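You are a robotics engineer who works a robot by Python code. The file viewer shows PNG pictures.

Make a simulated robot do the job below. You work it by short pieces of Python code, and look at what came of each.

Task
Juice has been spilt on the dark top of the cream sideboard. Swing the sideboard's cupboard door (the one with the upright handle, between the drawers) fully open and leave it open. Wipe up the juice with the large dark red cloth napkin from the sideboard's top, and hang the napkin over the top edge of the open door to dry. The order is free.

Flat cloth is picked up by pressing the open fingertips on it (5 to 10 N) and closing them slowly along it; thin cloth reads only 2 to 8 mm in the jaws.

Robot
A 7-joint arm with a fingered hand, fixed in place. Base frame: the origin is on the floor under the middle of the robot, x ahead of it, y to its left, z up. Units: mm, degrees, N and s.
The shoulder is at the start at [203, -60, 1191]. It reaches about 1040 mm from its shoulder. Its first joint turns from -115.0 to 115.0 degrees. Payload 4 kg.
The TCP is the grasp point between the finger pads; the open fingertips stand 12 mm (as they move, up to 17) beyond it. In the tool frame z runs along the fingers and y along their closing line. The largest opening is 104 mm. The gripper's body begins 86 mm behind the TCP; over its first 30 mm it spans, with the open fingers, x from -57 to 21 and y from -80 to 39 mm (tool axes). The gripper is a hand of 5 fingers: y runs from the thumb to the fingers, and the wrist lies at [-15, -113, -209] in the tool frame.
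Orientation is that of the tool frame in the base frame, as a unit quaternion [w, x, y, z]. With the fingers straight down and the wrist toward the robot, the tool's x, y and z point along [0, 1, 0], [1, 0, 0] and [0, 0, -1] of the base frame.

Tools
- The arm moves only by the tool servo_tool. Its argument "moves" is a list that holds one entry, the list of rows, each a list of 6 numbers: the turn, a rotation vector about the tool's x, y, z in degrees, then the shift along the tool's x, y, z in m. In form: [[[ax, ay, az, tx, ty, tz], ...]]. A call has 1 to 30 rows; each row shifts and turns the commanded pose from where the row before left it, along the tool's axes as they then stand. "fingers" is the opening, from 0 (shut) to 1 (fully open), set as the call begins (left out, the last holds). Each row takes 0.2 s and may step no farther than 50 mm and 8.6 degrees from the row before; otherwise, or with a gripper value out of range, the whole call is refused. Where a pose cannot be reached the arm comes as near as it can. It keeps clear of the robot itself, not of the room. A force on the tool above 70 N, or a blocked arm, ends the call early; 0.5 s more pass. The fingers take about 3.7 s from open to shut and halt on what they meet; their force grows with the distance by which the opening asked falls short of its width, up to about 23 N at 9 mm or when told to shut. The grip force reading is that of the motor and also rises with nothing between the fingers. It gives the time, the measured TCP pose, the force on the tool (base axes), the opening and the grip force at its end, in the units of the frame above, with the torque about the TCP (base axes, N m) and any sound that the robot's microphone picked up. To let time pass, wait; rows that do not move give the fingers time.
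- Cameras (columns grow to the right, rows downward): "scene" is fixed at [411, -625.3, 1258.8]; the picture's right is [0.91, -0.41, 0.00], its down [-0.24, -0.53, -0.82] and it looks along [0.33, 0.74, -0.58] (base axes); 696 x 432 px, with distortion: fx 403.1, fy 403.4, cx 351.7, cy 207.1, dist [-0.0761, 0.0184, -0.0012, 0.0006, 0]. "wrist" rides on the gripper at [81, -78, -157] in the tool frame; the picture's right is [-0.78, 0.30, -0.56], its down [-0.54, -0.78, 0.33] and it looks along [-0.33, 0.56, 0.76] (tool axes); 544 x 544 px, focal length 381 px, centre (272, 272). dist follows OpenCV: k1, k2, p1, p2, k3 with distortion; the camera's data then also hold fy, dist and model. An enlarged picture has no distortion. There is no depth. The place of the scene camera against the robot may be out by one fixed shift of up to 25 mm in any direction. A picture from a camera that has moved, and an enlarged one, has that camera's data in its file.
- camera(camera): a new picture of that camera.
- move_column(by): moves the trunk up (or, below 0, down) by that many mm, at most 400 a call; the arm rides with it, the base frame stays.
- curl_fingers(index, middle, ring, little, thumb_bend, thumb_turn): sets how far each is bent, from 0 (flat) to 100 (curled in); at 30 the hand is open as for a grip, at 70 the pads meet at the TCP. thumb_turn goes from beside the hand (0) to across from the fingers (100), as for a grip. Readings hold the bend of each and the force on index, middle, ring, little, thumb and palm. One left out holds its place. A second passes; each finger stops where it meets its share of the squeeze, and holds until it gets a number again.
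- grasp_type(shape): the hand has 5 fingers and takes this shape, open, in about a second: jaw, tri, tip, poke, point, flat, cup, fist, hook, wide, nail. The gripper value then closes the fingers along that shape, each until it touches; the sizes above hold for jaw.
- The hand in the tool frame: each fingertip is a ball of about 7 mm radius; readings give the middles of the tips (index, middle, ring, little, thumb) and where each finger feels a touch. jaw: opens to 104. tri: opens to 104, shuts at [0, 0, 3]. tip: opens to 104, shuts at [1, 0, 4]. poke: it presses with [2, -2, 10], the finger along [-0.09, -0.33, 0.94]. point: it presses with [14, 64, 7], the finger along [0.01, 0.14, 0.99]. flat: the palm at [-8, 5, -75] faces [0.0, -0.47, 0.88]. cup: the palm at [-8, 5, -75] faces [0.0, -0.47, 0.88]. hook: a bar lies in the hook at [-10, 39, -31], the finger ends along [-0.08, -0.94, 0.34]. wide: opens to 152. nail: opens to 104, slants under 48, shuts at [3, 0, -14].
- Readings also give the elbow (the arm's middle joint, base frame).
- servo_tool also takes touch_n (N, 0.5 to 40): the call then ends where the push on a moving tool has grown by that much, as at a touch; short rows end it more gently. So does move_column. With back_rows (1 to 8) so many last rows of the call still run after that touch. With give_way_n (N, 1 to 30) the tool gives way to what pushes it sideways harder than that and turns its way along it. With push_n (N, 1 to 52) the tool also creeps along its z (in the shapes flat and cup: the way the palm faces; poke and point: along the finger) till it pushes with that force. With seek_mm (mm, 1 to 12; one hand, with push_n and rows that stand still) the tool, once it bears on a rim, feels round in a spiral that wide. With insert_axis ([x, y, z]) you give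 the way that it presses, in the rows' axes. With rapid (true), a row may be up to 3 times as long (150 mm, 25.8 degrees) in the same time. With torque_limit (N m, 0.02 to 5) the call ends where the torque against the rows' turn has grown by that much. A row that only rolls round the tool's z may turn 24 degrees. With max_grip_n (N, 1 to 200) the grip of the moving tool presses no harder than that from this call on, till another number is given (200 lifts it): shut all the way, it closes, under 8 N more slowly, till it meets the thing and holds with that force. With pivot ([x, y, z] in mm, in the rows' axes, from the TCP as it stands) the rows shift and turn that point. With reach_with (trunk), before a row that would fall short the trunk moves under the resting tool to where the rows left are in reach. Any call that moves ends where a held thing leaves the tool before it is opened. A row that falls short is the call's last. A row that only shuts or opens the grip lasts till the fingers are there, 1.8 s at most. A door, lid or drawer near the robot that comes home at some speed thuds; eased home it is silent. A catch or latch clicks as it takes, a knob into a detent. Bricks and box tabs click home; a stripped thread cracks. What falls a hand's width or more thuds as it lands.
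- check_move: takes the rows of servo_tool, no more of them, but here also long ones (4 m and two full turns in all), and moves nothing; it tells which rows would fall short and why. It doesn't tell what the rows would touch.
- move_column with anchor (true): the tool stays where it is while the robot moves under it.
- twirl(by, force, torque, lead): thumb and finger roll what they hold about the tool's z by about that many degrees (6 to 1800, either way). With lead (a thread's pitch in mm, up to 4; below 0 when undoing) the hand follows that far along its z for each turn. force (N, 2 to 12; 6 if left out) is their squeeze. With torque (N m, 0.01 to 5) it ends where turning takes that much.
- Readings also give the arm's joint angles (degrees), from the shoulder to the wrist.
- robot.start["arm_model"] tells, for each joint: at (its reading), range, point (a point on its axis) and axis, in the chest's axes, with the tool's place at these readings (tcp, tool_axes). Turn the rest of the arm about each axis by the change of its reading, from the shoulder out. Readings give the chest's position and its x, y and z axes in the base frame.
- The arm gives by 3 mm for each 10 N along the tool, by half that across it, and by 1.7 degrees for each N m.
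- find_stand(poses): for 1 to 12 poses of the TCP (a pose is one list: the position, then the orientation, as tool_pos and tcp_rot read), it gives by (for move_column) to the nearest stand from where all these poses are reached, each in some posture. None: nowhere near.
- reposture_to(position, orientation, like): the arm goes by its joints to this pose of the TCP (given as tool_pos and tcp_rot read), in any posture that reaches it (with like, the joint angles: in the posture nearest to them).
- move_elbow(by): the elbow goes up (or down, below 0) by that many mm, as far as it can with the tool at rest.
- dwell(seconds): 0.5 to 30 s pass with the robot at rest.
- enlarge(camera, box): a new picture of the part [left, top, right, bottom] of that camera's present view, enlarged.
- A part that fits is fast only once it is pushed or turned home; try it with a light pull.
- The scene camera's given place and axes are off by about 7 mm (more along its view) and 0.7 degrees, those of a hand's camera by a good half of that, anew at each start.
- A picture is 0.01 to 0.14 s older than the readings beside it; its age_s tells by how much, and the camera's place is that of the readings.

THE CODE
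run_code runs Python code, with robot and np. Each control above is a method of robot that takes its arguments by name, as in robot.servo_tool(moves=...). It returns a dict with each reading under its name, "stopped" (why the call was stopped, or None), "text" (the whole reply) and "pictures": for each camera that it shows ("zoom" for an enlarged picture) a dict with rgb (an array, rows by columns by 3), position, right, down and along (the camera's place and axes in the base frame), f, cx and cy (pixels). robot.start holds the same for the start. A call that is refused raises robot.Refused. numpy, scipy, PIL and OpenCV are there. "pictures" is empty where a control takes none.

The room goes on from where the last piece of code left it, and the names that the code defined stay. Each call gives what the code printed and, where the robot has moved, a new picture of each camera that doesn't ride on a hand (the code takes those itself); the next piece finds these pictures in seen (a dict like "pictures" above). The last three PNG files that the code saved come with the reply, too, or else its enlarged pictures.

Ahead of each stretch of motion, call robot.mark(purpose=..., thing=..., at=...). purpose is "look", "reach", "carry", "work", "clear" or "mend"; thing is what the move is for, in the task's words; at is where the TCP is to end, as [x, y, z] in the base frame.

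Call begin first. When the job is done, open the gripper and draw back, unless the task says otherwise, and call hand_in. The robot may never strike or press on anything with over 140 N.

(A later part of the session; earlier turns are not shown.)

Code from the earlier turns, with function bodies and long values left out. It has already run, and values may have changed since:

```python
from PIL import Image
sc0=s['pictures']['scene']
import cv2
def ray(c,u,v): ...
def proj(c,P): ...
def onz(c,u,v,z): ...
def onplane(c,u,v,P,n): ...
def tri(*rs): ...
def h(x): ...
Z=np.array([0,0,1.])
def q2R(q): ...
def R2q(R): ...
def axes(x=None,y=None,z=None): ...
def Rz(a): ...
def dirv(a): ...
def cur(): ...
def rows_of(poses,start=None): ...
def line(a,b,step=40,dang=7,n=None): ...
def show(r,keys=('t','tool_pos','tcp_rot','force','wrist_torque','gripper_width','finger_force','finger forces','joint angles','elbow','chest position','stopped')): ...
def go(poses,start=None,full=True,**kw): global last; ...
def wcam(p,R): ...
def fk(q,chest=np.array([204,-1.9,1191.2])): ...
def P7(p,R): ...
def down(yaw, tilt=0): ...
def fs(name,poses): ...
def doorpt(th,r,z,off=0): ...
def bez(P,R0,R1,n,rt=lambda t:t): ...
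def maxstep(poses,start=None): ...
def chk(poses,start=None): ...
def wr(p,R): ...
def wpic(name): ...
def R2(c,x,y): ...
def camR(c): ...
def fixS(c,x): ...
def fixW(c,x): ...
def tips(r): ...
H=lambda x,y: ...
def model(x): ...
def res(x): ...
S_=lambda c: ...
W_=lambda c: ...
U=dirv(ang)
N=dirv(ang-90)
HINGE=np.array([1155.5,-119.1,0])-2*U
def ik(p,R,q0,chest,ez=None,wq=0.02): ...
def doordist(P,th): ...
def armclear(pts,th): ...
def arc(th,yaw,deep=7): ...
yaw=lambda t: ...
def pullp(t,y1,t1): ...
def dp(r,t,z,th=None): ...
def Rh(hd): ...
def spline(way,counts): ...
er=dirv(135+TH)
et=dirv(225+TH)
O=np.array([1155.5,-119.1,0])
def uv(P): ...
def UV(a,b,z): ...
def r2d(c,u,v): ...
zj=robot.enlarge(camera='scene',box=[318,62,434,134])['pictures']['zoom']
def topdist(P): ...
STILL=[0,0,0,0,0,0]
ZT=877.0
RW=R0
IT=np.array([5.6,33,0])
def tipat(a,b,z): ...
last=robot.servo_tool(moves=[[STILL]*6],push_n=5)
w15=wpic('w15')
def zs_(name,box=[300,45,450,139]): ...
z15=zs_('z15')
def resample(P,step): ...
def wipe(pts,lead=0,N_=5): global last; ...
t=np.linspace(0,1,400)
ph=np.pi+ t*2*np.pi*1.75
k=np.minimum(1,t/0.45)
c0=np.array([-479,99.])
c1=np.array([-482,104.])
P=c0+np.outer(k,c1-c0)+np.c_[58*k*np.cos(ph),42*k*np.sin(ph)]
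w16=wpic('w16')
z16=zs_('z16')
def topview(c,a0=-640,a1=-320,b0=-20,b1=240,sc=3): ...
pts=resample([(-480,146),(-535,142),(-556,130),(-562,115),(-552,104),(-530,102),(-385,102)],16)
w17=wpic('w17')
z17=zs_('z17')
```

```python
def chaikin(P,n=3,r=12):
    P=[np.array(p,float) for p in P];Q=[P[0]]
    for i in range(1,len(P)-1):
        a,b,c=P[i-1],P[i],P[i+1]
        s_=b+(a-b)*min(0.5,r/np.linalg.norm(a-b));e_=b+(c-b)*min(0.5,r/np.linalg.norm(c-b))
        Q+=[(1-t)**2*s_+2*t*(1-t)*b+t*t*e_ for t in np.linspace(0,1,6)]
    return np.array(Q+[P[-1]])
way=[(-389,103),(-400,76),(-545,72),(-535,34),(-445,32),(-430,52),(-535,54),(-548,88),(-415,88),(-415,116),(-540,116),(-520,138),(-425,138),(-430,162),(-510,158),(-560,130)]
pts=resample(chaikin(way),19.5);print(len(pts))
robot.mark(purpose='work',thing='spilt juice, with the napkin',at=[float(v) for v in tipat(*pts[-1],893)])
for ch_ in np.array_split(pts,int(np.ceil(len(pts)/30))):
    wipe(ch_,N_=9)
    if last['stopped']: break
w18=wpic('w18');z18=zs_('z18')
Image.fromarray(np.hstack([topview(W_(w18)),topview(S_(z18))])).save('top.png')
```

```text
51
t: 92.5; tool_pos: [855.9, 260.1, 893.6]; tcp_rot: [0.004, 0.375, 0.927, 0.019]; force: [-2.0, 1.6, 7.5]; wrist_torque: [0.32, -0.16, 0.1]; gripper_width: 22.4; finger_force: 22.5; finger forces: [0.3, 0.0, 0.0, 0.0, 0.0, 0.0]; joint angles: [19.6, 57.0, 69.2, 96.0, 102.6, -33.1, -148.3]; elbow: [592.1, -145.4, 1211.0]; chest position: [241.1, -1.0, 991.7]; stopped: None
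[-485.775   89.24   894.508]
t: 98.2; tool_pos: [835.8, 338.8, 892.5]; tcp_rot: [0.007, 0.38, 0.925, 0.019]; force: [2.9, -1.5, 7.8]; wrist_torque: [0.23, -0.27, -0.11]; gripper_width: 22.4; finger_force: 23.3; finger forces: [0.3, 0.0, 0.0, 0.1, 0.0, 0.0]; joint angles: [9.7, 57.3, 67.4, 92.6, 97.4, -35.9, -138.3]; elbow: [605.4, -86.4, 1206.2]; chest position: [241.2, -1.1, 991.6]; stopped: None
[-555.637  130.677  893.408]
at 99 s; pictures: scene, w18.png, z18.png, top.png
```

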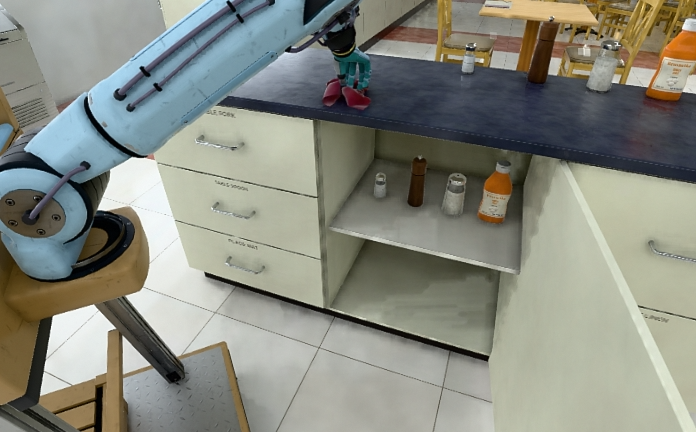

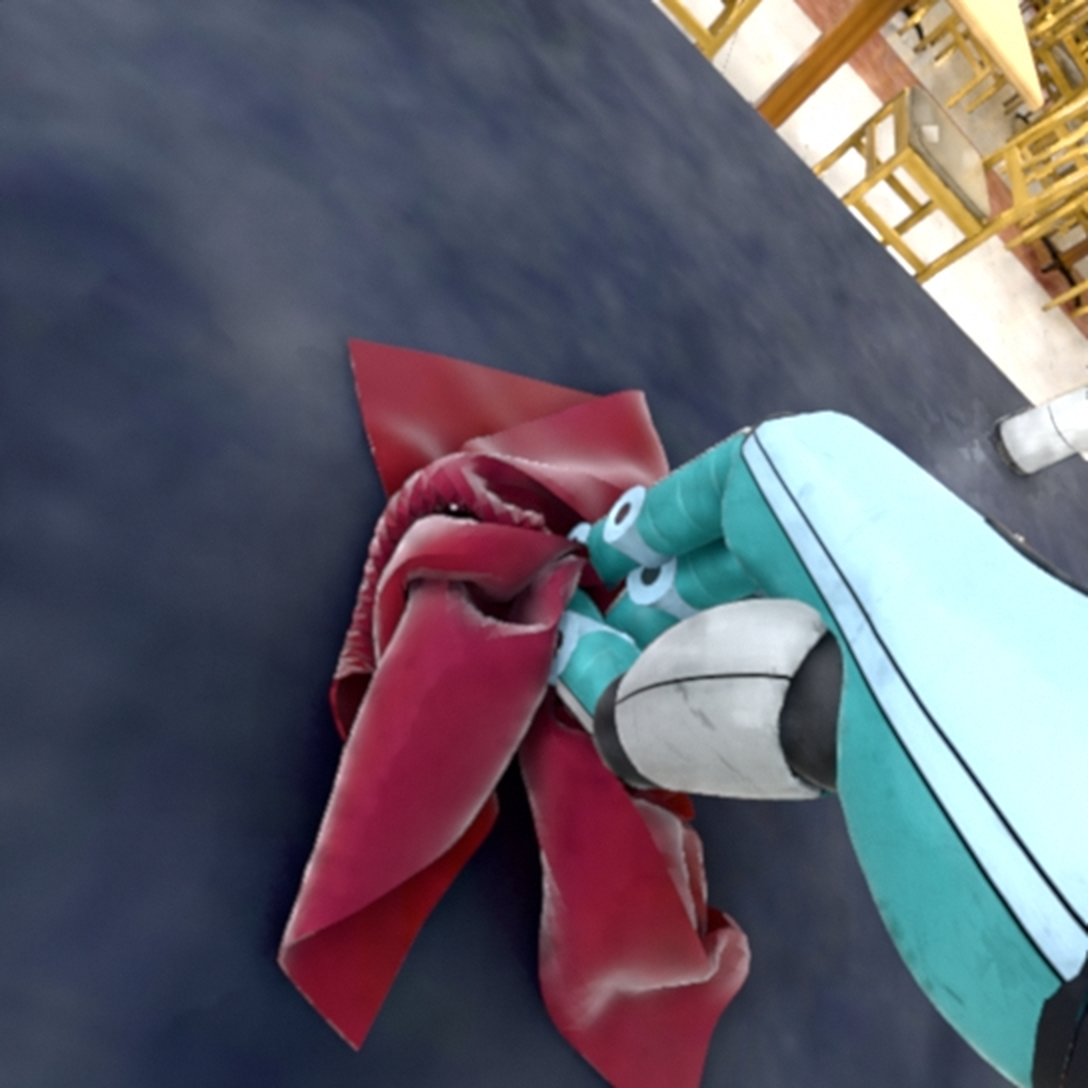

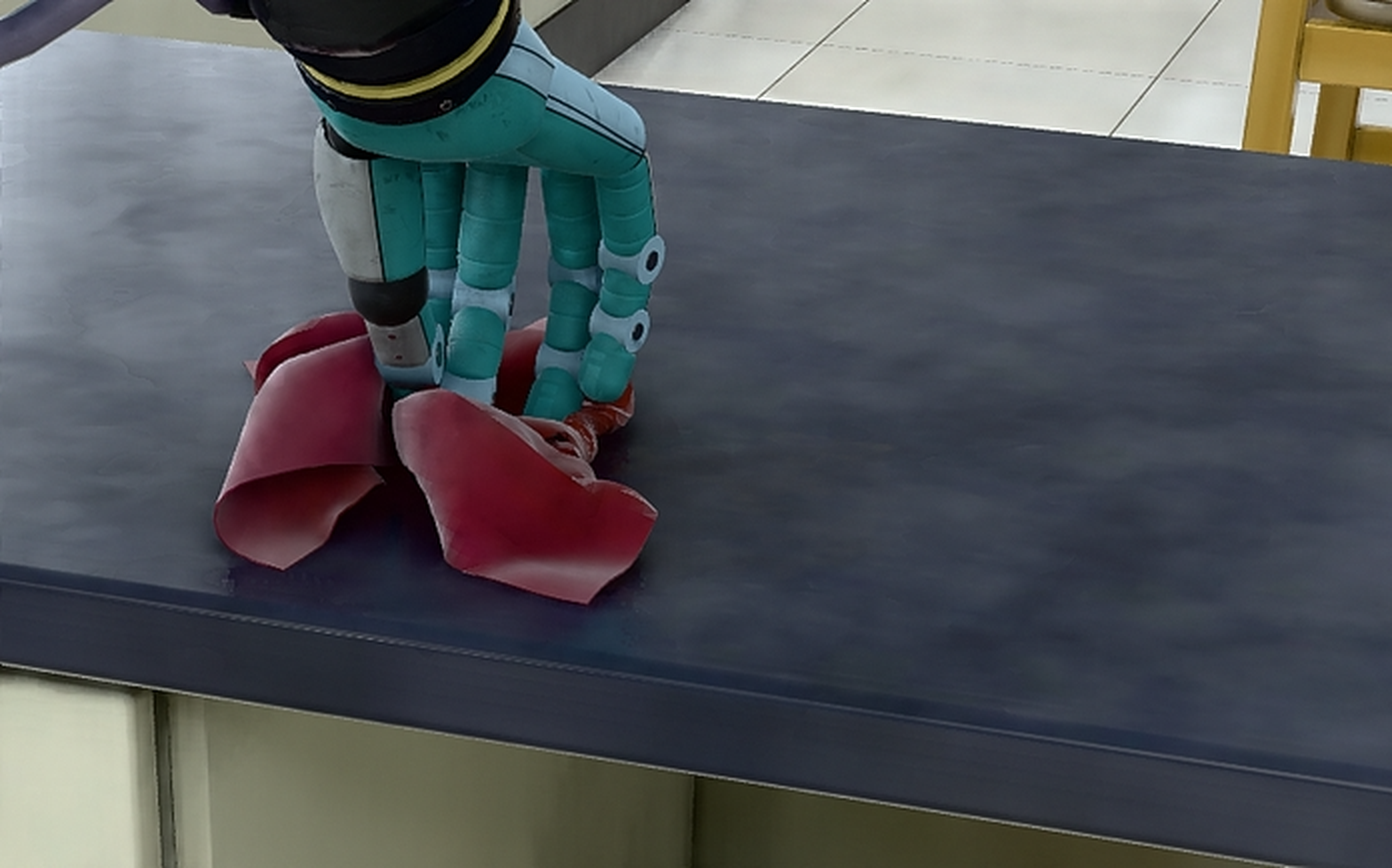

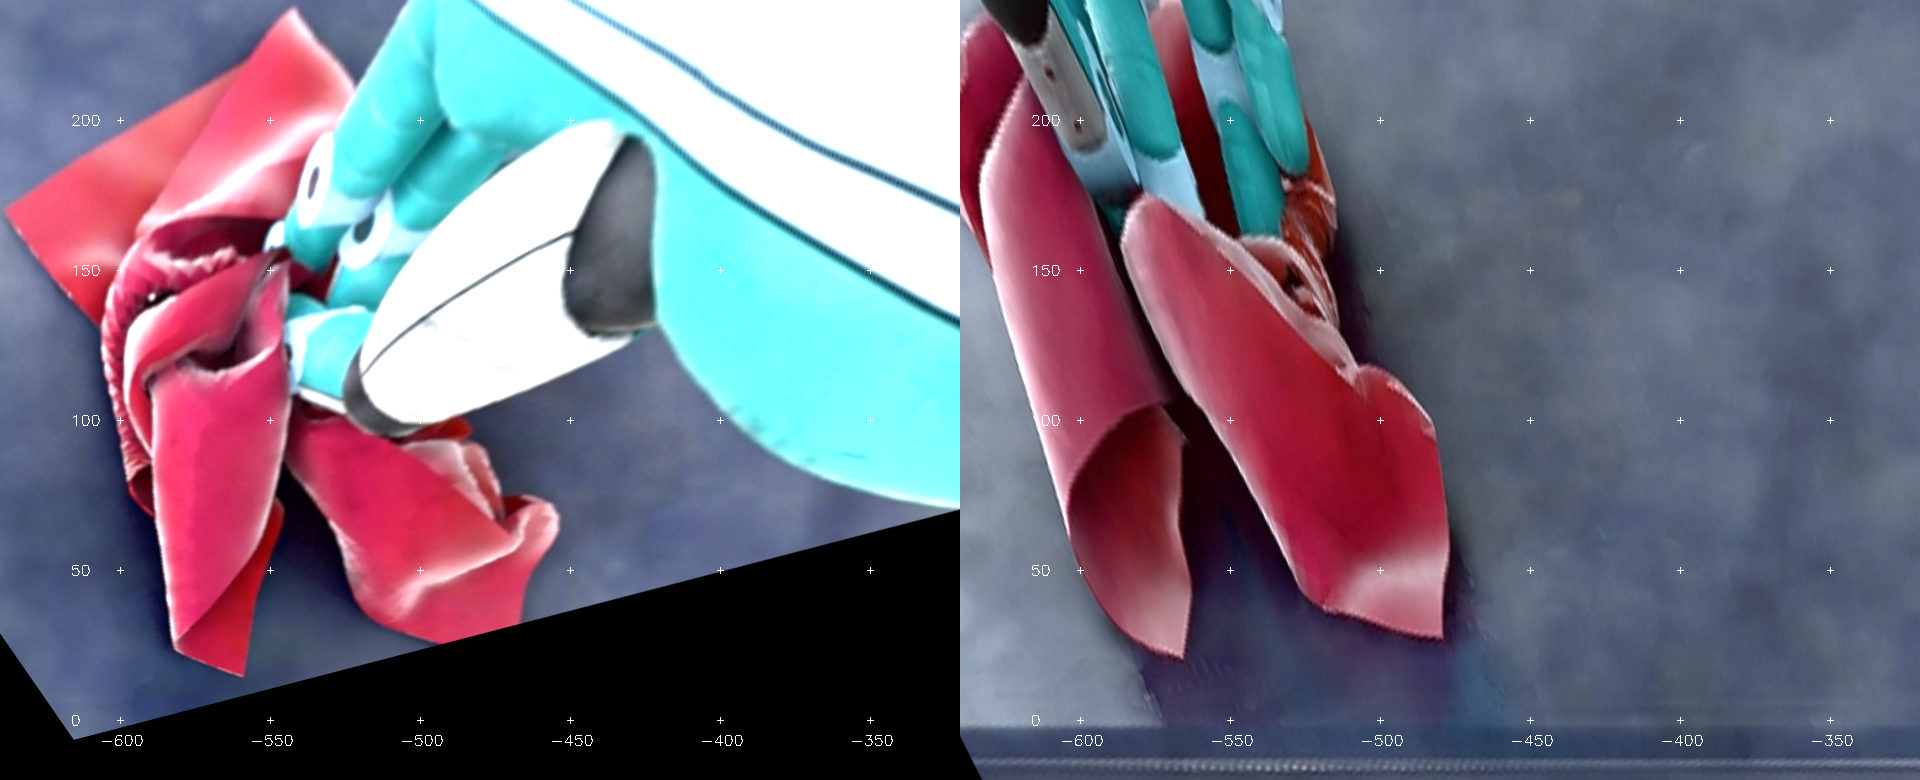

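```python
def yel(c):
    t=topview(c).astype(float);t=cv2.GaussianBlur(t,(0,0),2.5)
    y=((t[...,0]+t[...,1])/2-t[...,2]);y=y-np.median(y[:,700:])
    return np.clip(100+y*8,0,255).astype(np.uint8)
def avgzoom(box,n=4):
    zs=[robot.enlarge(camera='scene',box=box)['pictures']['zoom'] for _ in range(n)]
    z=dict(zs[0]);z['rgb']=np.mean([q['rgb'] for q in zs],0).astype(np.uint8);return z
za=avgzoom([318,62,434,134])
Image.fromarray(np.hstack([yel(S_(zj)),yel(S_(za))])).save('y.png')
Image.fromarray(np.hstack([yel(S_(z16)),yel(S_(z18))])).save('y2.png')
```

```text
at 99 s; pictures: y.png, y2.png
```

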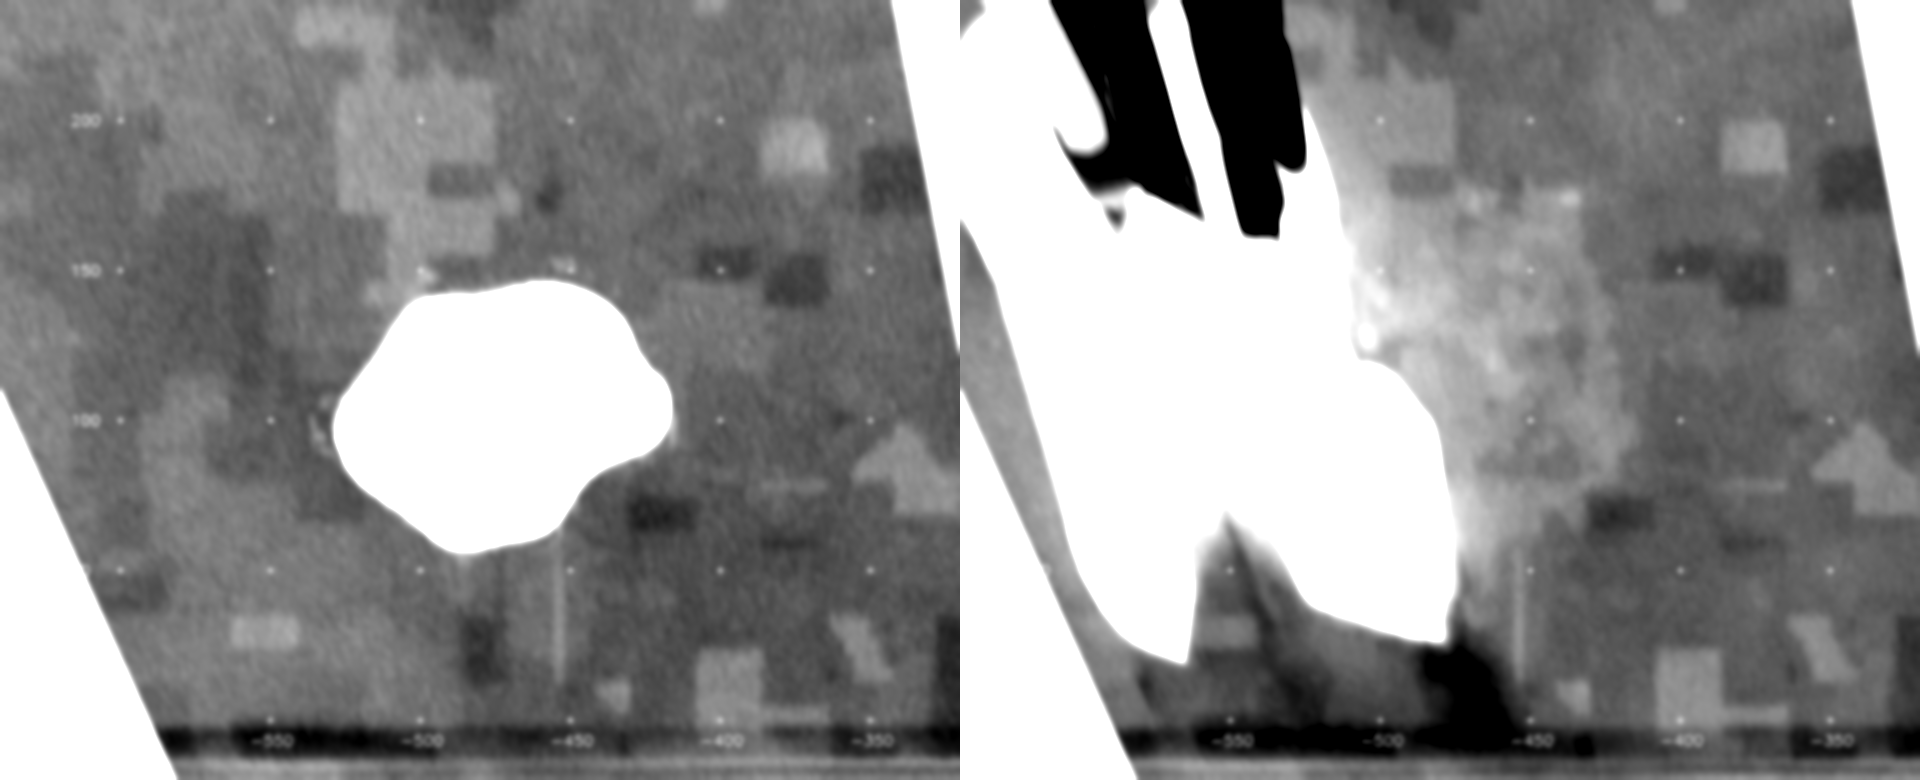

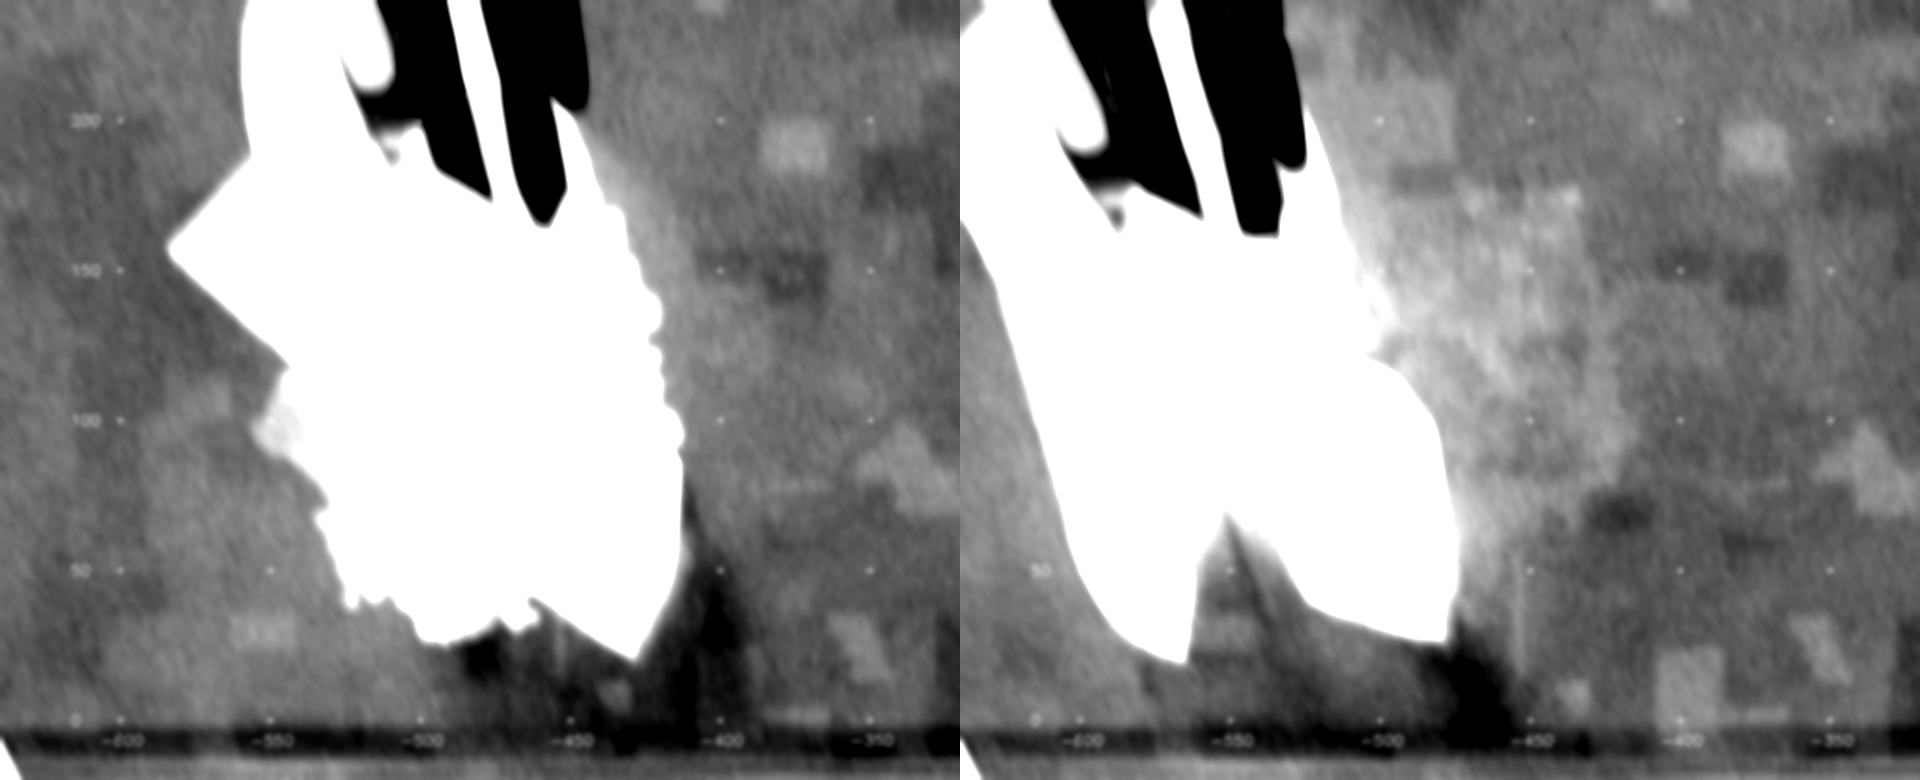

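```python
way=[(-556,131),(-505,176),(-420,178),(-420,152),(-530,150),(-540,128),(-410,128),(-410,104),(-555,104),(-550,76),(-420,76),(-440,52),(-535,50),(-530,34),(-440,34)]
pts=resample(chaikin(way),18);print(len(pts))
robot.mark(purpose='work',thing='spilt juice, with the napkin',at=[float(v) for v in tipat(*pts[-1],893)])
for ch_ in np.array_split(pts,int(np.ceil(len(pts)/30))):
    wipe(ch_,N_=10)
    if last['stopped']: break
w19=wpic('w19');z19=zs_('z19')
Image.fromarray(np.hstack([yel(S_(zj)),yel(S_(z19))])).save('y.png')
for hd in (-35,0,25,55):
    fs(f'hang {hd}',[(dp(400,-100,1100),down(hd)),(dp(400,60,860),down(hd))])
```

```text
53
t: 105.2; tool_pos: [889.6, 248.2, 893.0]; tcp_rot: [0.007, 0.38, 0.925, 0.02]; force: [2.4, -1.8, 10.7]; wrist_torque: [0.31, -0.25, -0.17]; gripper_width: 22.5; finger_force: 23.1; finger forces: [0.5, 0.0, 0.0, 0.0, 0.0, 0.0]; joint angles: [20.3, 61.8, 72.3, 90.7, 101.9, -37.0, -153.1]; elbow: [611.0, -155.5, 1181.3]; chest position: [241.2, -1.5, 991.6]; stopped: None
[-453.531  104.655  893.908]
t: 111.0; tool_pos: [845.9, 193.8, 893.2]; tcp_rot: [0.004, 0.374, 0.927, 0.021]; force: [-2.8, 2.5, 9.7]; wrist_torque: [0.38, -0.19, 0.16]; gripper_width: 22.4; finger_force: 23.3; finger forces: [0.4, 0.0, 0.1, 0.0, 0.1, 0.1]; joint angles: [30.1, 57.9, 74.0, 102.6, 101.1, -32.9, -151.0]; elbow: [572.7, -210.8, 1208.5]; chest position: [241.0, -1.2, 991.7]; stopped: None
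[-445.965   35.288  894.108]
hang -35 by: 0.0
hang 0 by: 0.0
hang 25 by: None
hang 55 by: None
at 111 s; pictures: scene, w19.png, z19.png, y.png
```

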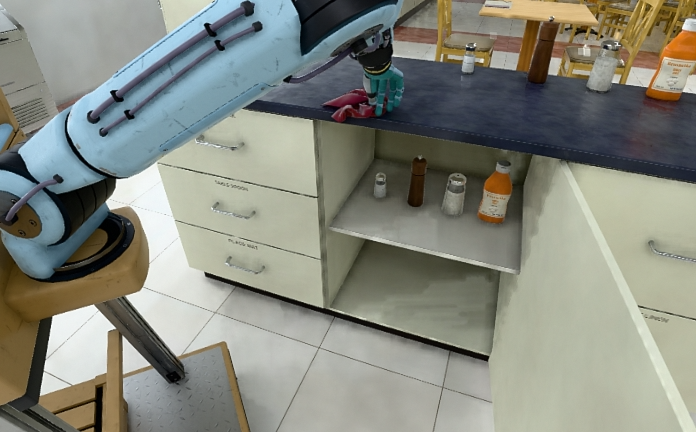

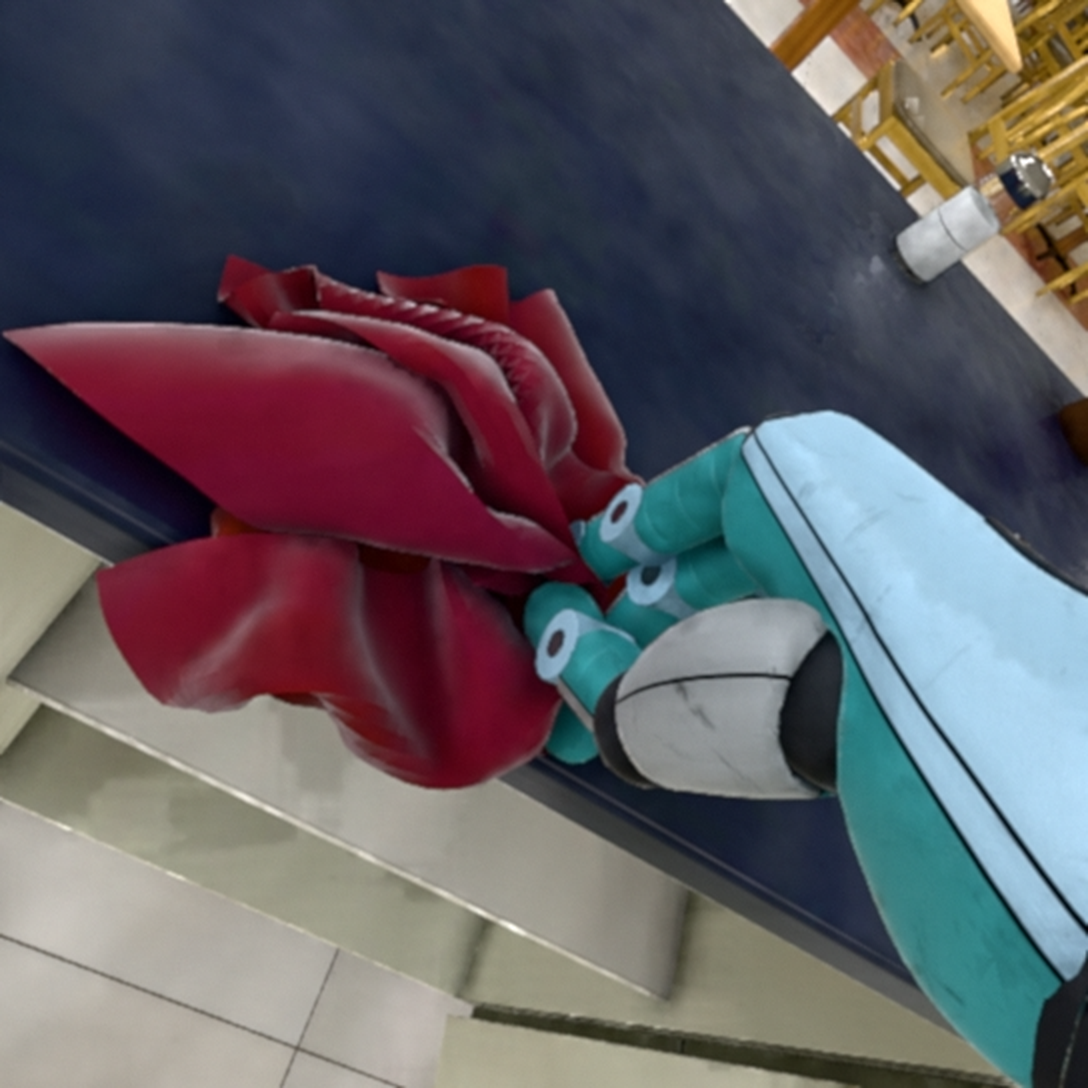

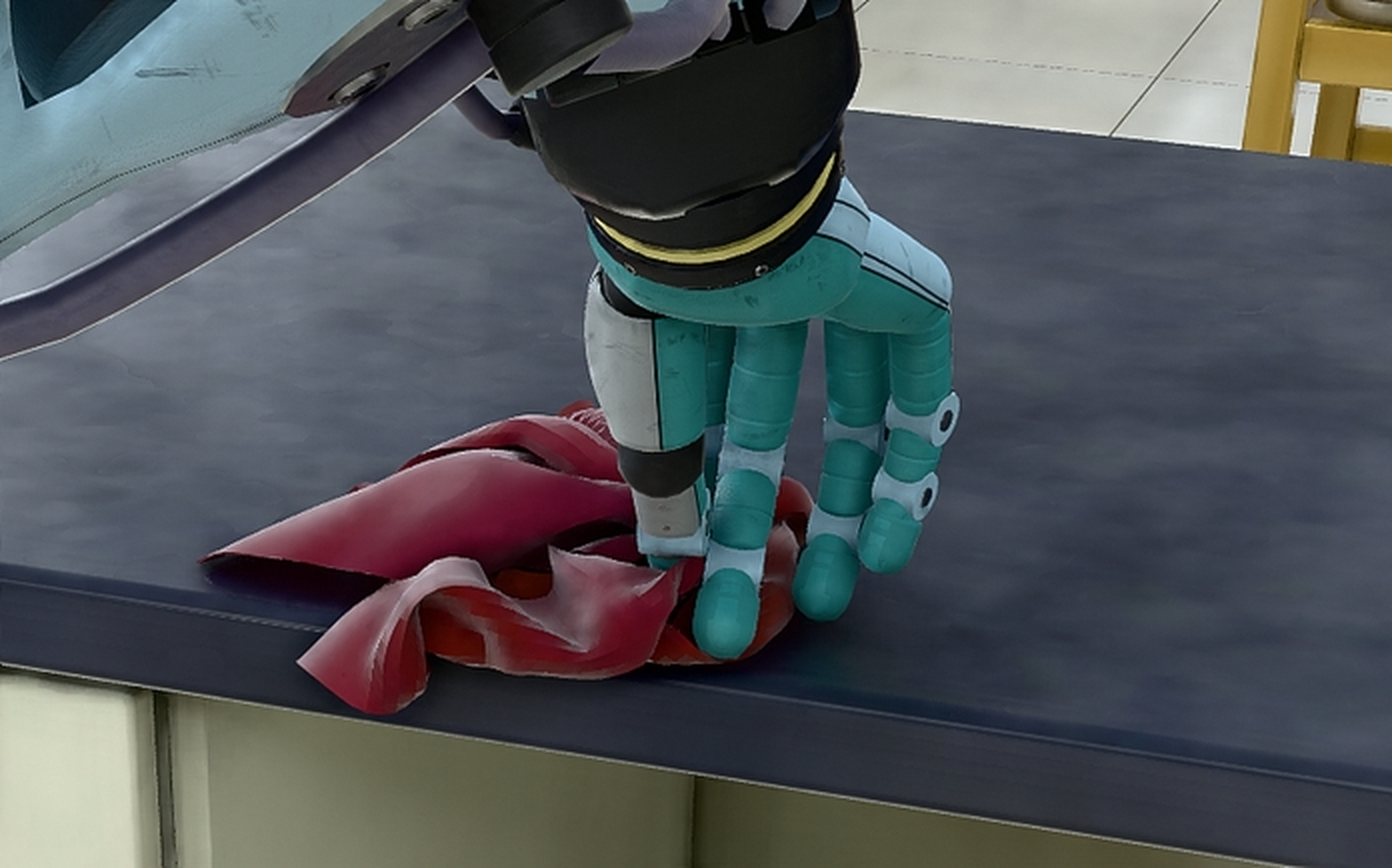

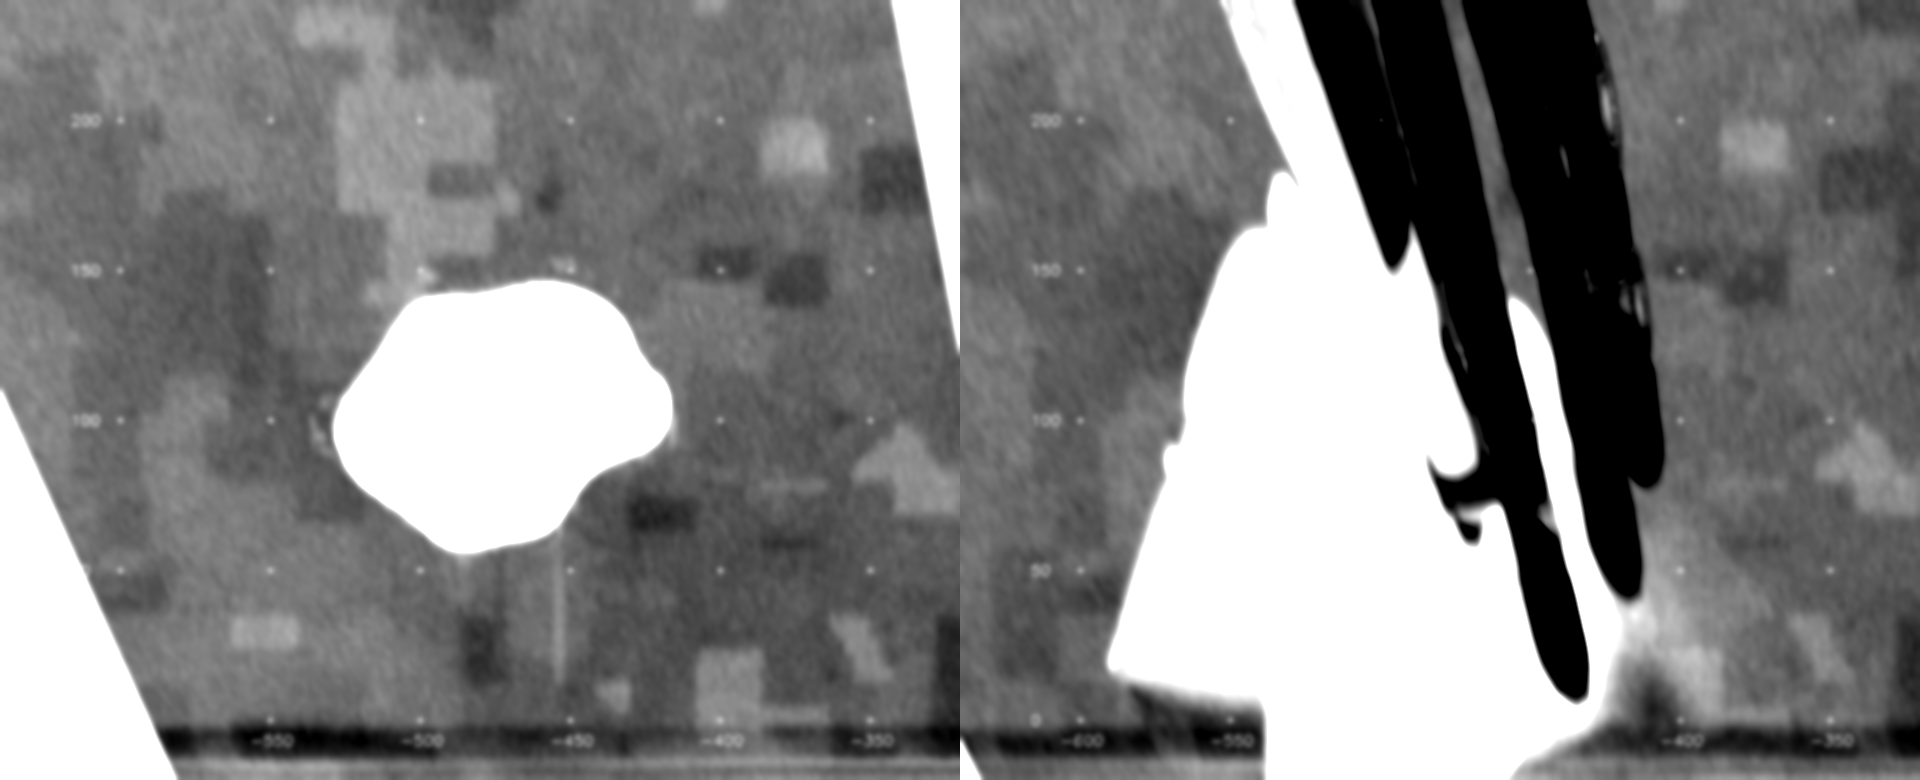

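```python
p0,R0=cur()
mid=(np.array([872,-190,1030.]),down(-8))
ps=bez([p0,p0+150*Z,[865,60,1085],mid[0]],R0,mid[1],17,rt=lambda t:t**1.4)
ps=[(p0+6*Z,R0),(p0+16*Z,R0)]+ps[:-1]+line(ps[-2],ps[-1],n=2)
c=chk(ps);print(maxstep(ps),c)
if c.startswith('every'):
    robot.mark(purpose='carry',thing='dark red cloth napkin',at=[float(v) for v in dp(380,50,850)])
    go(ps)
    w20=wpic('w20');z20=avgzoom([318,62,434,134])
    Image.fromarray(np.vstack([np.hstack([yel(S_(zj)),yel(S_(z20))])[...,None].repeat(3,2),np.hstack([topview(S_(zj)),topview(S_(z20))])])).resize((1440,1170)).save('y.png')
    q=proj(S_(sc0),cur()[0]-100*Z);print(q)
    z21=zs_('z21',[int(q[0]-140),int(q[1]-88),int(q[0]+140),int(q[1]+88)])
```

```text
(np.float64(4.3), np.float64(28.2)) every row is in reach
t: 115.5
tool_pos: [870.7, -193.6, 1029.5]
tcp_rot: [0.003, 0.757, 0.653, -0.007]
force: [0.3, -0.9, 0.2]
wrist_torque: [0.02, -0.03, -0.05]
gripper_width: 22.3
finger_force: 22.9
shape: jaw
bend: [43.0, 74.0, 59.0, 59.0, 81.0, 100.0]
finger forces: [0.0, 0.0, 0.0, 0.0, 0.1, 0.1]
fingertips: [[5.9, 36.6, 8.3], [-10.3, -8.2, 0.0], [-27.5, 20.5, 0.7], [-43.1, 22.8, -12.1], [9.3, 17.1, -8.0]]
joint angles: [64.0, 41.6, 77.5, 97.8, 112.5, -46.2, -137.1]
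elbow: [397.0, -302.7, 1302.7]
joints allow a turn about the tool's z of: [130.0, -30.0]
trunk travel left (down, up): [-527.0, 383.0]
chest position: [241.3, -1.7, 991.6]
chest axes: [[1.0, 0.0, -0.001], [0.0, 1.0, 0.0007], [0.001, -0.0007, 1.0]]
[499.508 169.921]
at 118 s; pictures: scene, w20.png, y.png, z21.png
```

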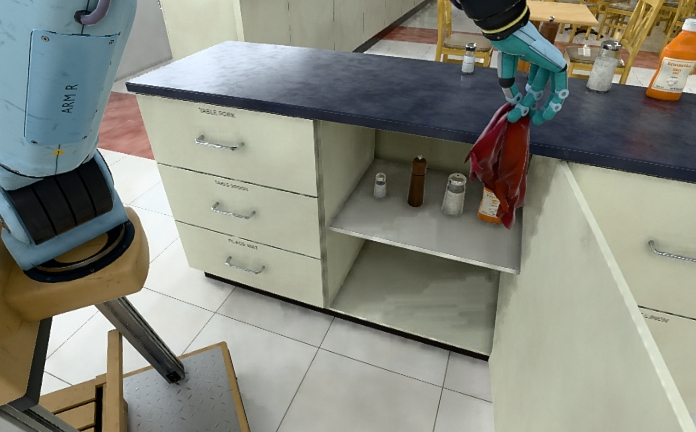

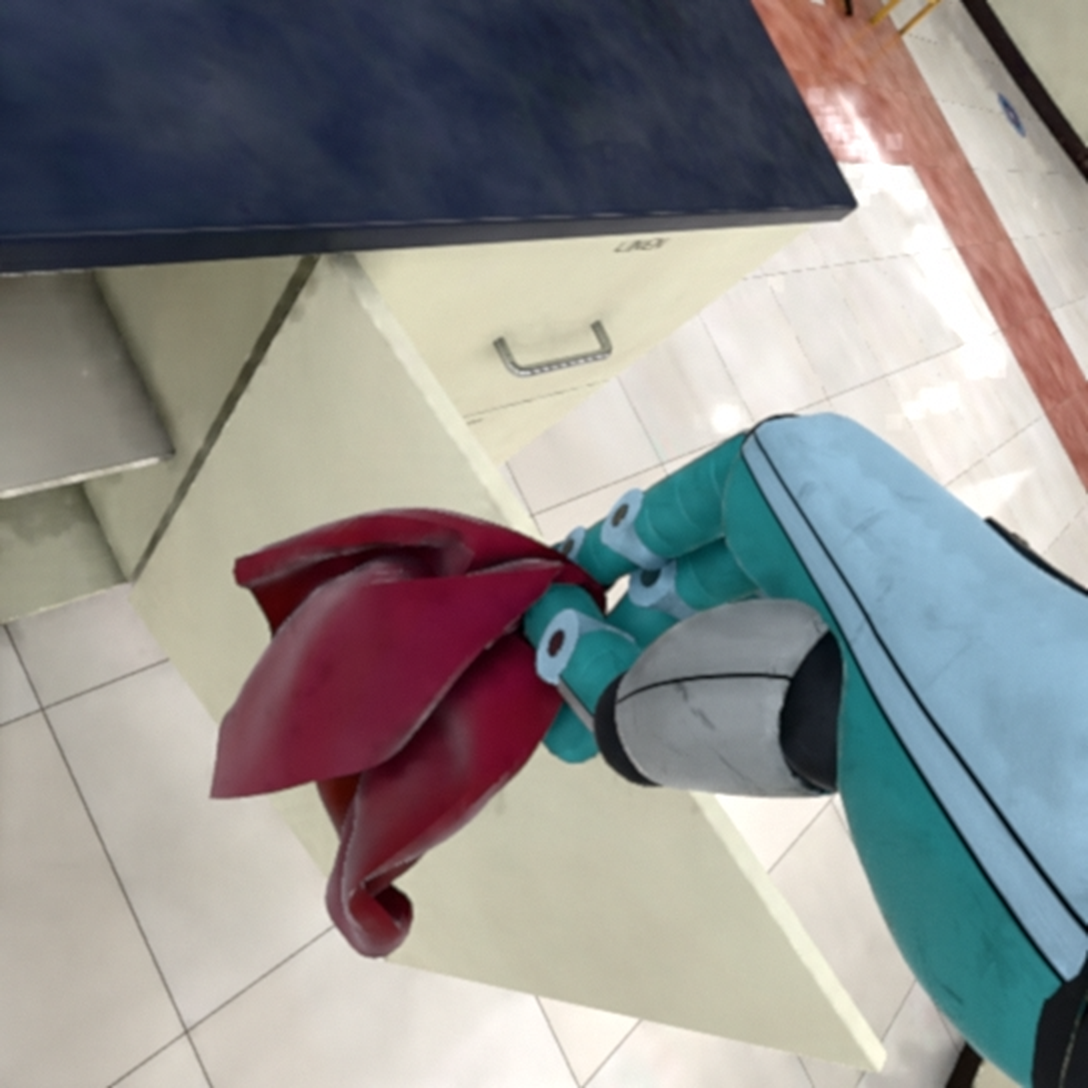

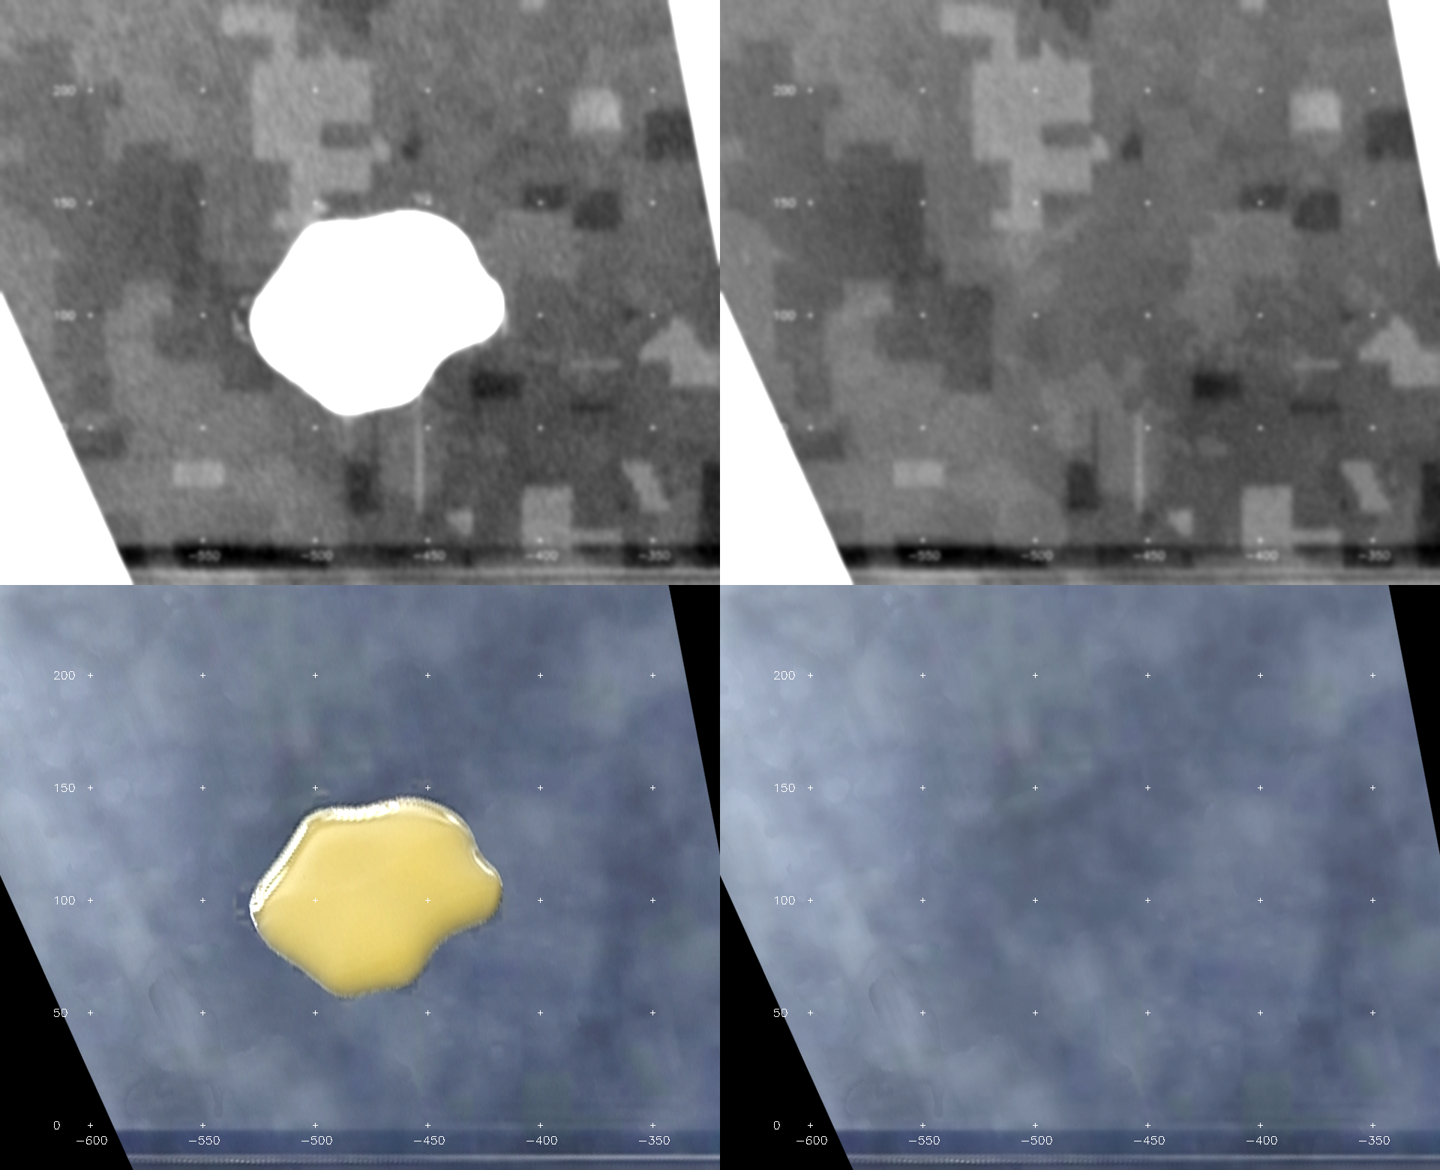

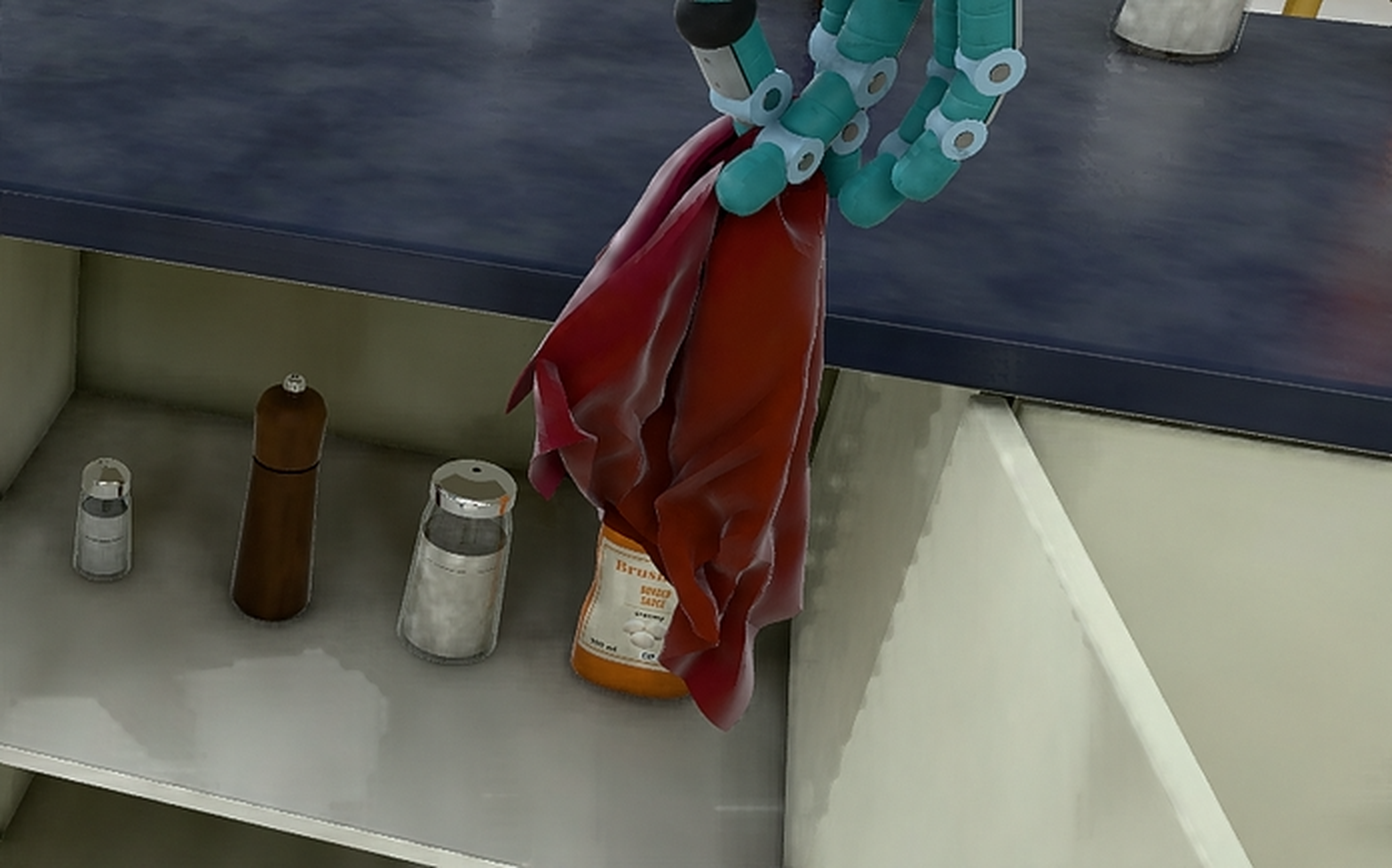

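```python
p0,R0=cur()
def dc(P): d=np.array(P)-HINGE;return np.array([d@er,d@et,d[2]])
for p in [(332,258),(354,255),(463,457),(498,465),(692,793),(716,797),(872,1070),(886,1056)]: print(dc(onz(W_(w20),*H(*p),843.3)))
for p in [(985,430),(1018,420),(1205,860),(1243,860)]: print('s',dc(onz(S_(z21),*H(*p),843.3)))
print('tcp',dc(p0))
for wn,wp in [('NL',(212,797)),('pleat',(237,565)),('pleat2',(237,585)),('NR a',(378,955)),('NR b',(408,905)),('NR c',(330,900))]:
    for sn,sp in [('a',(507,411)),('b',(548,498)),('c',(535,360)),('d',(595,440)),('e',(800,612)),('f',(725,728)),('g',(662,660))]:
        P,e=tri(R2(W_(w20),*wp),R2(S_(z21),*sp))
        if e[0]<7: print(wn,sn,R0.inv().apply(P-p0).round(0),e)
for sp in [(725,728),(800,612),(662,660),(715,645),(600,510)]:
    print(sp,[R0.inv().apply(onplane(S_(z21),*H(*sp),p0+R0.apply([x,0,0]),R0.apply([1,0,0]))-p0).round(0) for x in (0,30,60,90)])
z22=zs_('z22',[425,90,575,235])
zw2=robot.enlarge(camera='wrist',box=[85,235,345,495])['pictures']['zoom'];Image.fromarray((255*(zw2['rgb']/255.)**0.65).astype(np.uint8)).resize((1088,1088),Image.LANCZOS).save('zw2.png')
z23=robot.enlarge(camera='scene',box=[435,150,565,232])['pictures']['zoom'];Image.fromarray((255*(z23['rgb']/255.)**0.6).astype(np.uint8)).resize((1392,868),Image.LANCZOS).save('z23.png')
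```

```text
[  5.47  -17.033 843.3  ]
[  7.132  -2.003 843.3  ]
[140.481 -18.812 843.3  ]
[154.79   0.09 843.3 ]
[382.394 -16.956 843.3  ]
[396.952  -2.949 843.3  ]
[588.324 -21.111 843.3  ]
[595.109  -5.481 843.3  ]
s [ 29.964 -19.24  843.3  ]
s [ 17.918  -2.781 843.3  ]
s [308.11  -17.679 843.3  ]
s [305.877  -5.732 843.3  ]
tcp [ 224.729 -188.593 1029.5  ]
NL a [ 45. -40. 104.] [0.6, 0.6]
NL b [ 36. -29. 137.] [6.9, 6.9]
NL c [ 45. -39.  85.] [5.7, 5.7]
pleat f [ 69. 114. 297.] [2.8, 2.8]
pleat g [ 74.  87. 256.] [6.8, 6.8]
pleat2 f [ 61. 103. 290.] [6.0, 6.0]
pleat2 g [ 68.  78. 251.] [3.7, 3.7]
NR a a [ -9. -70.  70.] [5.3, 5.3]
NR a b [-23. -64.  97.] [0.4, 0.4]
NR a c [ -6. -66.  55.] [0.3, 0.3]
NR b c [ -5. -58.  55.] [6.8, 6.8]
NR b d [-20. -49.  79.] [0.3, 0.3]
NR b g [-52. -35. 147.] [5.3, 5.3]
NR c a [  6. -60.  80.] [4.4, 4.4]
NR c b [ -6. -52. 108.] [0.8, 0.8]
NR c c [  9. -57.  64.] [0.7, 0.7]
(725, 728) [array([ -0.,  53., 232.]), array([ 30.,  81., 261.]), array([ 60., 109., 289.]), array([ 90., 137., 317.])]
(800, 612) [array([ -0.,  72., 182.]), array([ 30., 101., 207.]), array([ 60., 130., 232.]), array([ 90., 159., 257.])]
(662, 660) [array([ -0.,  16., 192.]), array([ 30.,  41., 218.]), array([ 60.,  67., 244.]), array([ 90.,  93., 270.])]
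(715, 645) [array([  0.,  38., 190.]), array([ 30.,  65., 216.]), array([ 60.,  92., 241.]), array([ 90., 119., 267.])]
(600, 510) [array([ -0., -26., 121.]), array([ 30.,  -3., 142.]), array([ 60.,  20., 164.]), array([ 90.,  43., 185.])]
at 118 s; pictures: z22.png, zw2.png, z23.png
```

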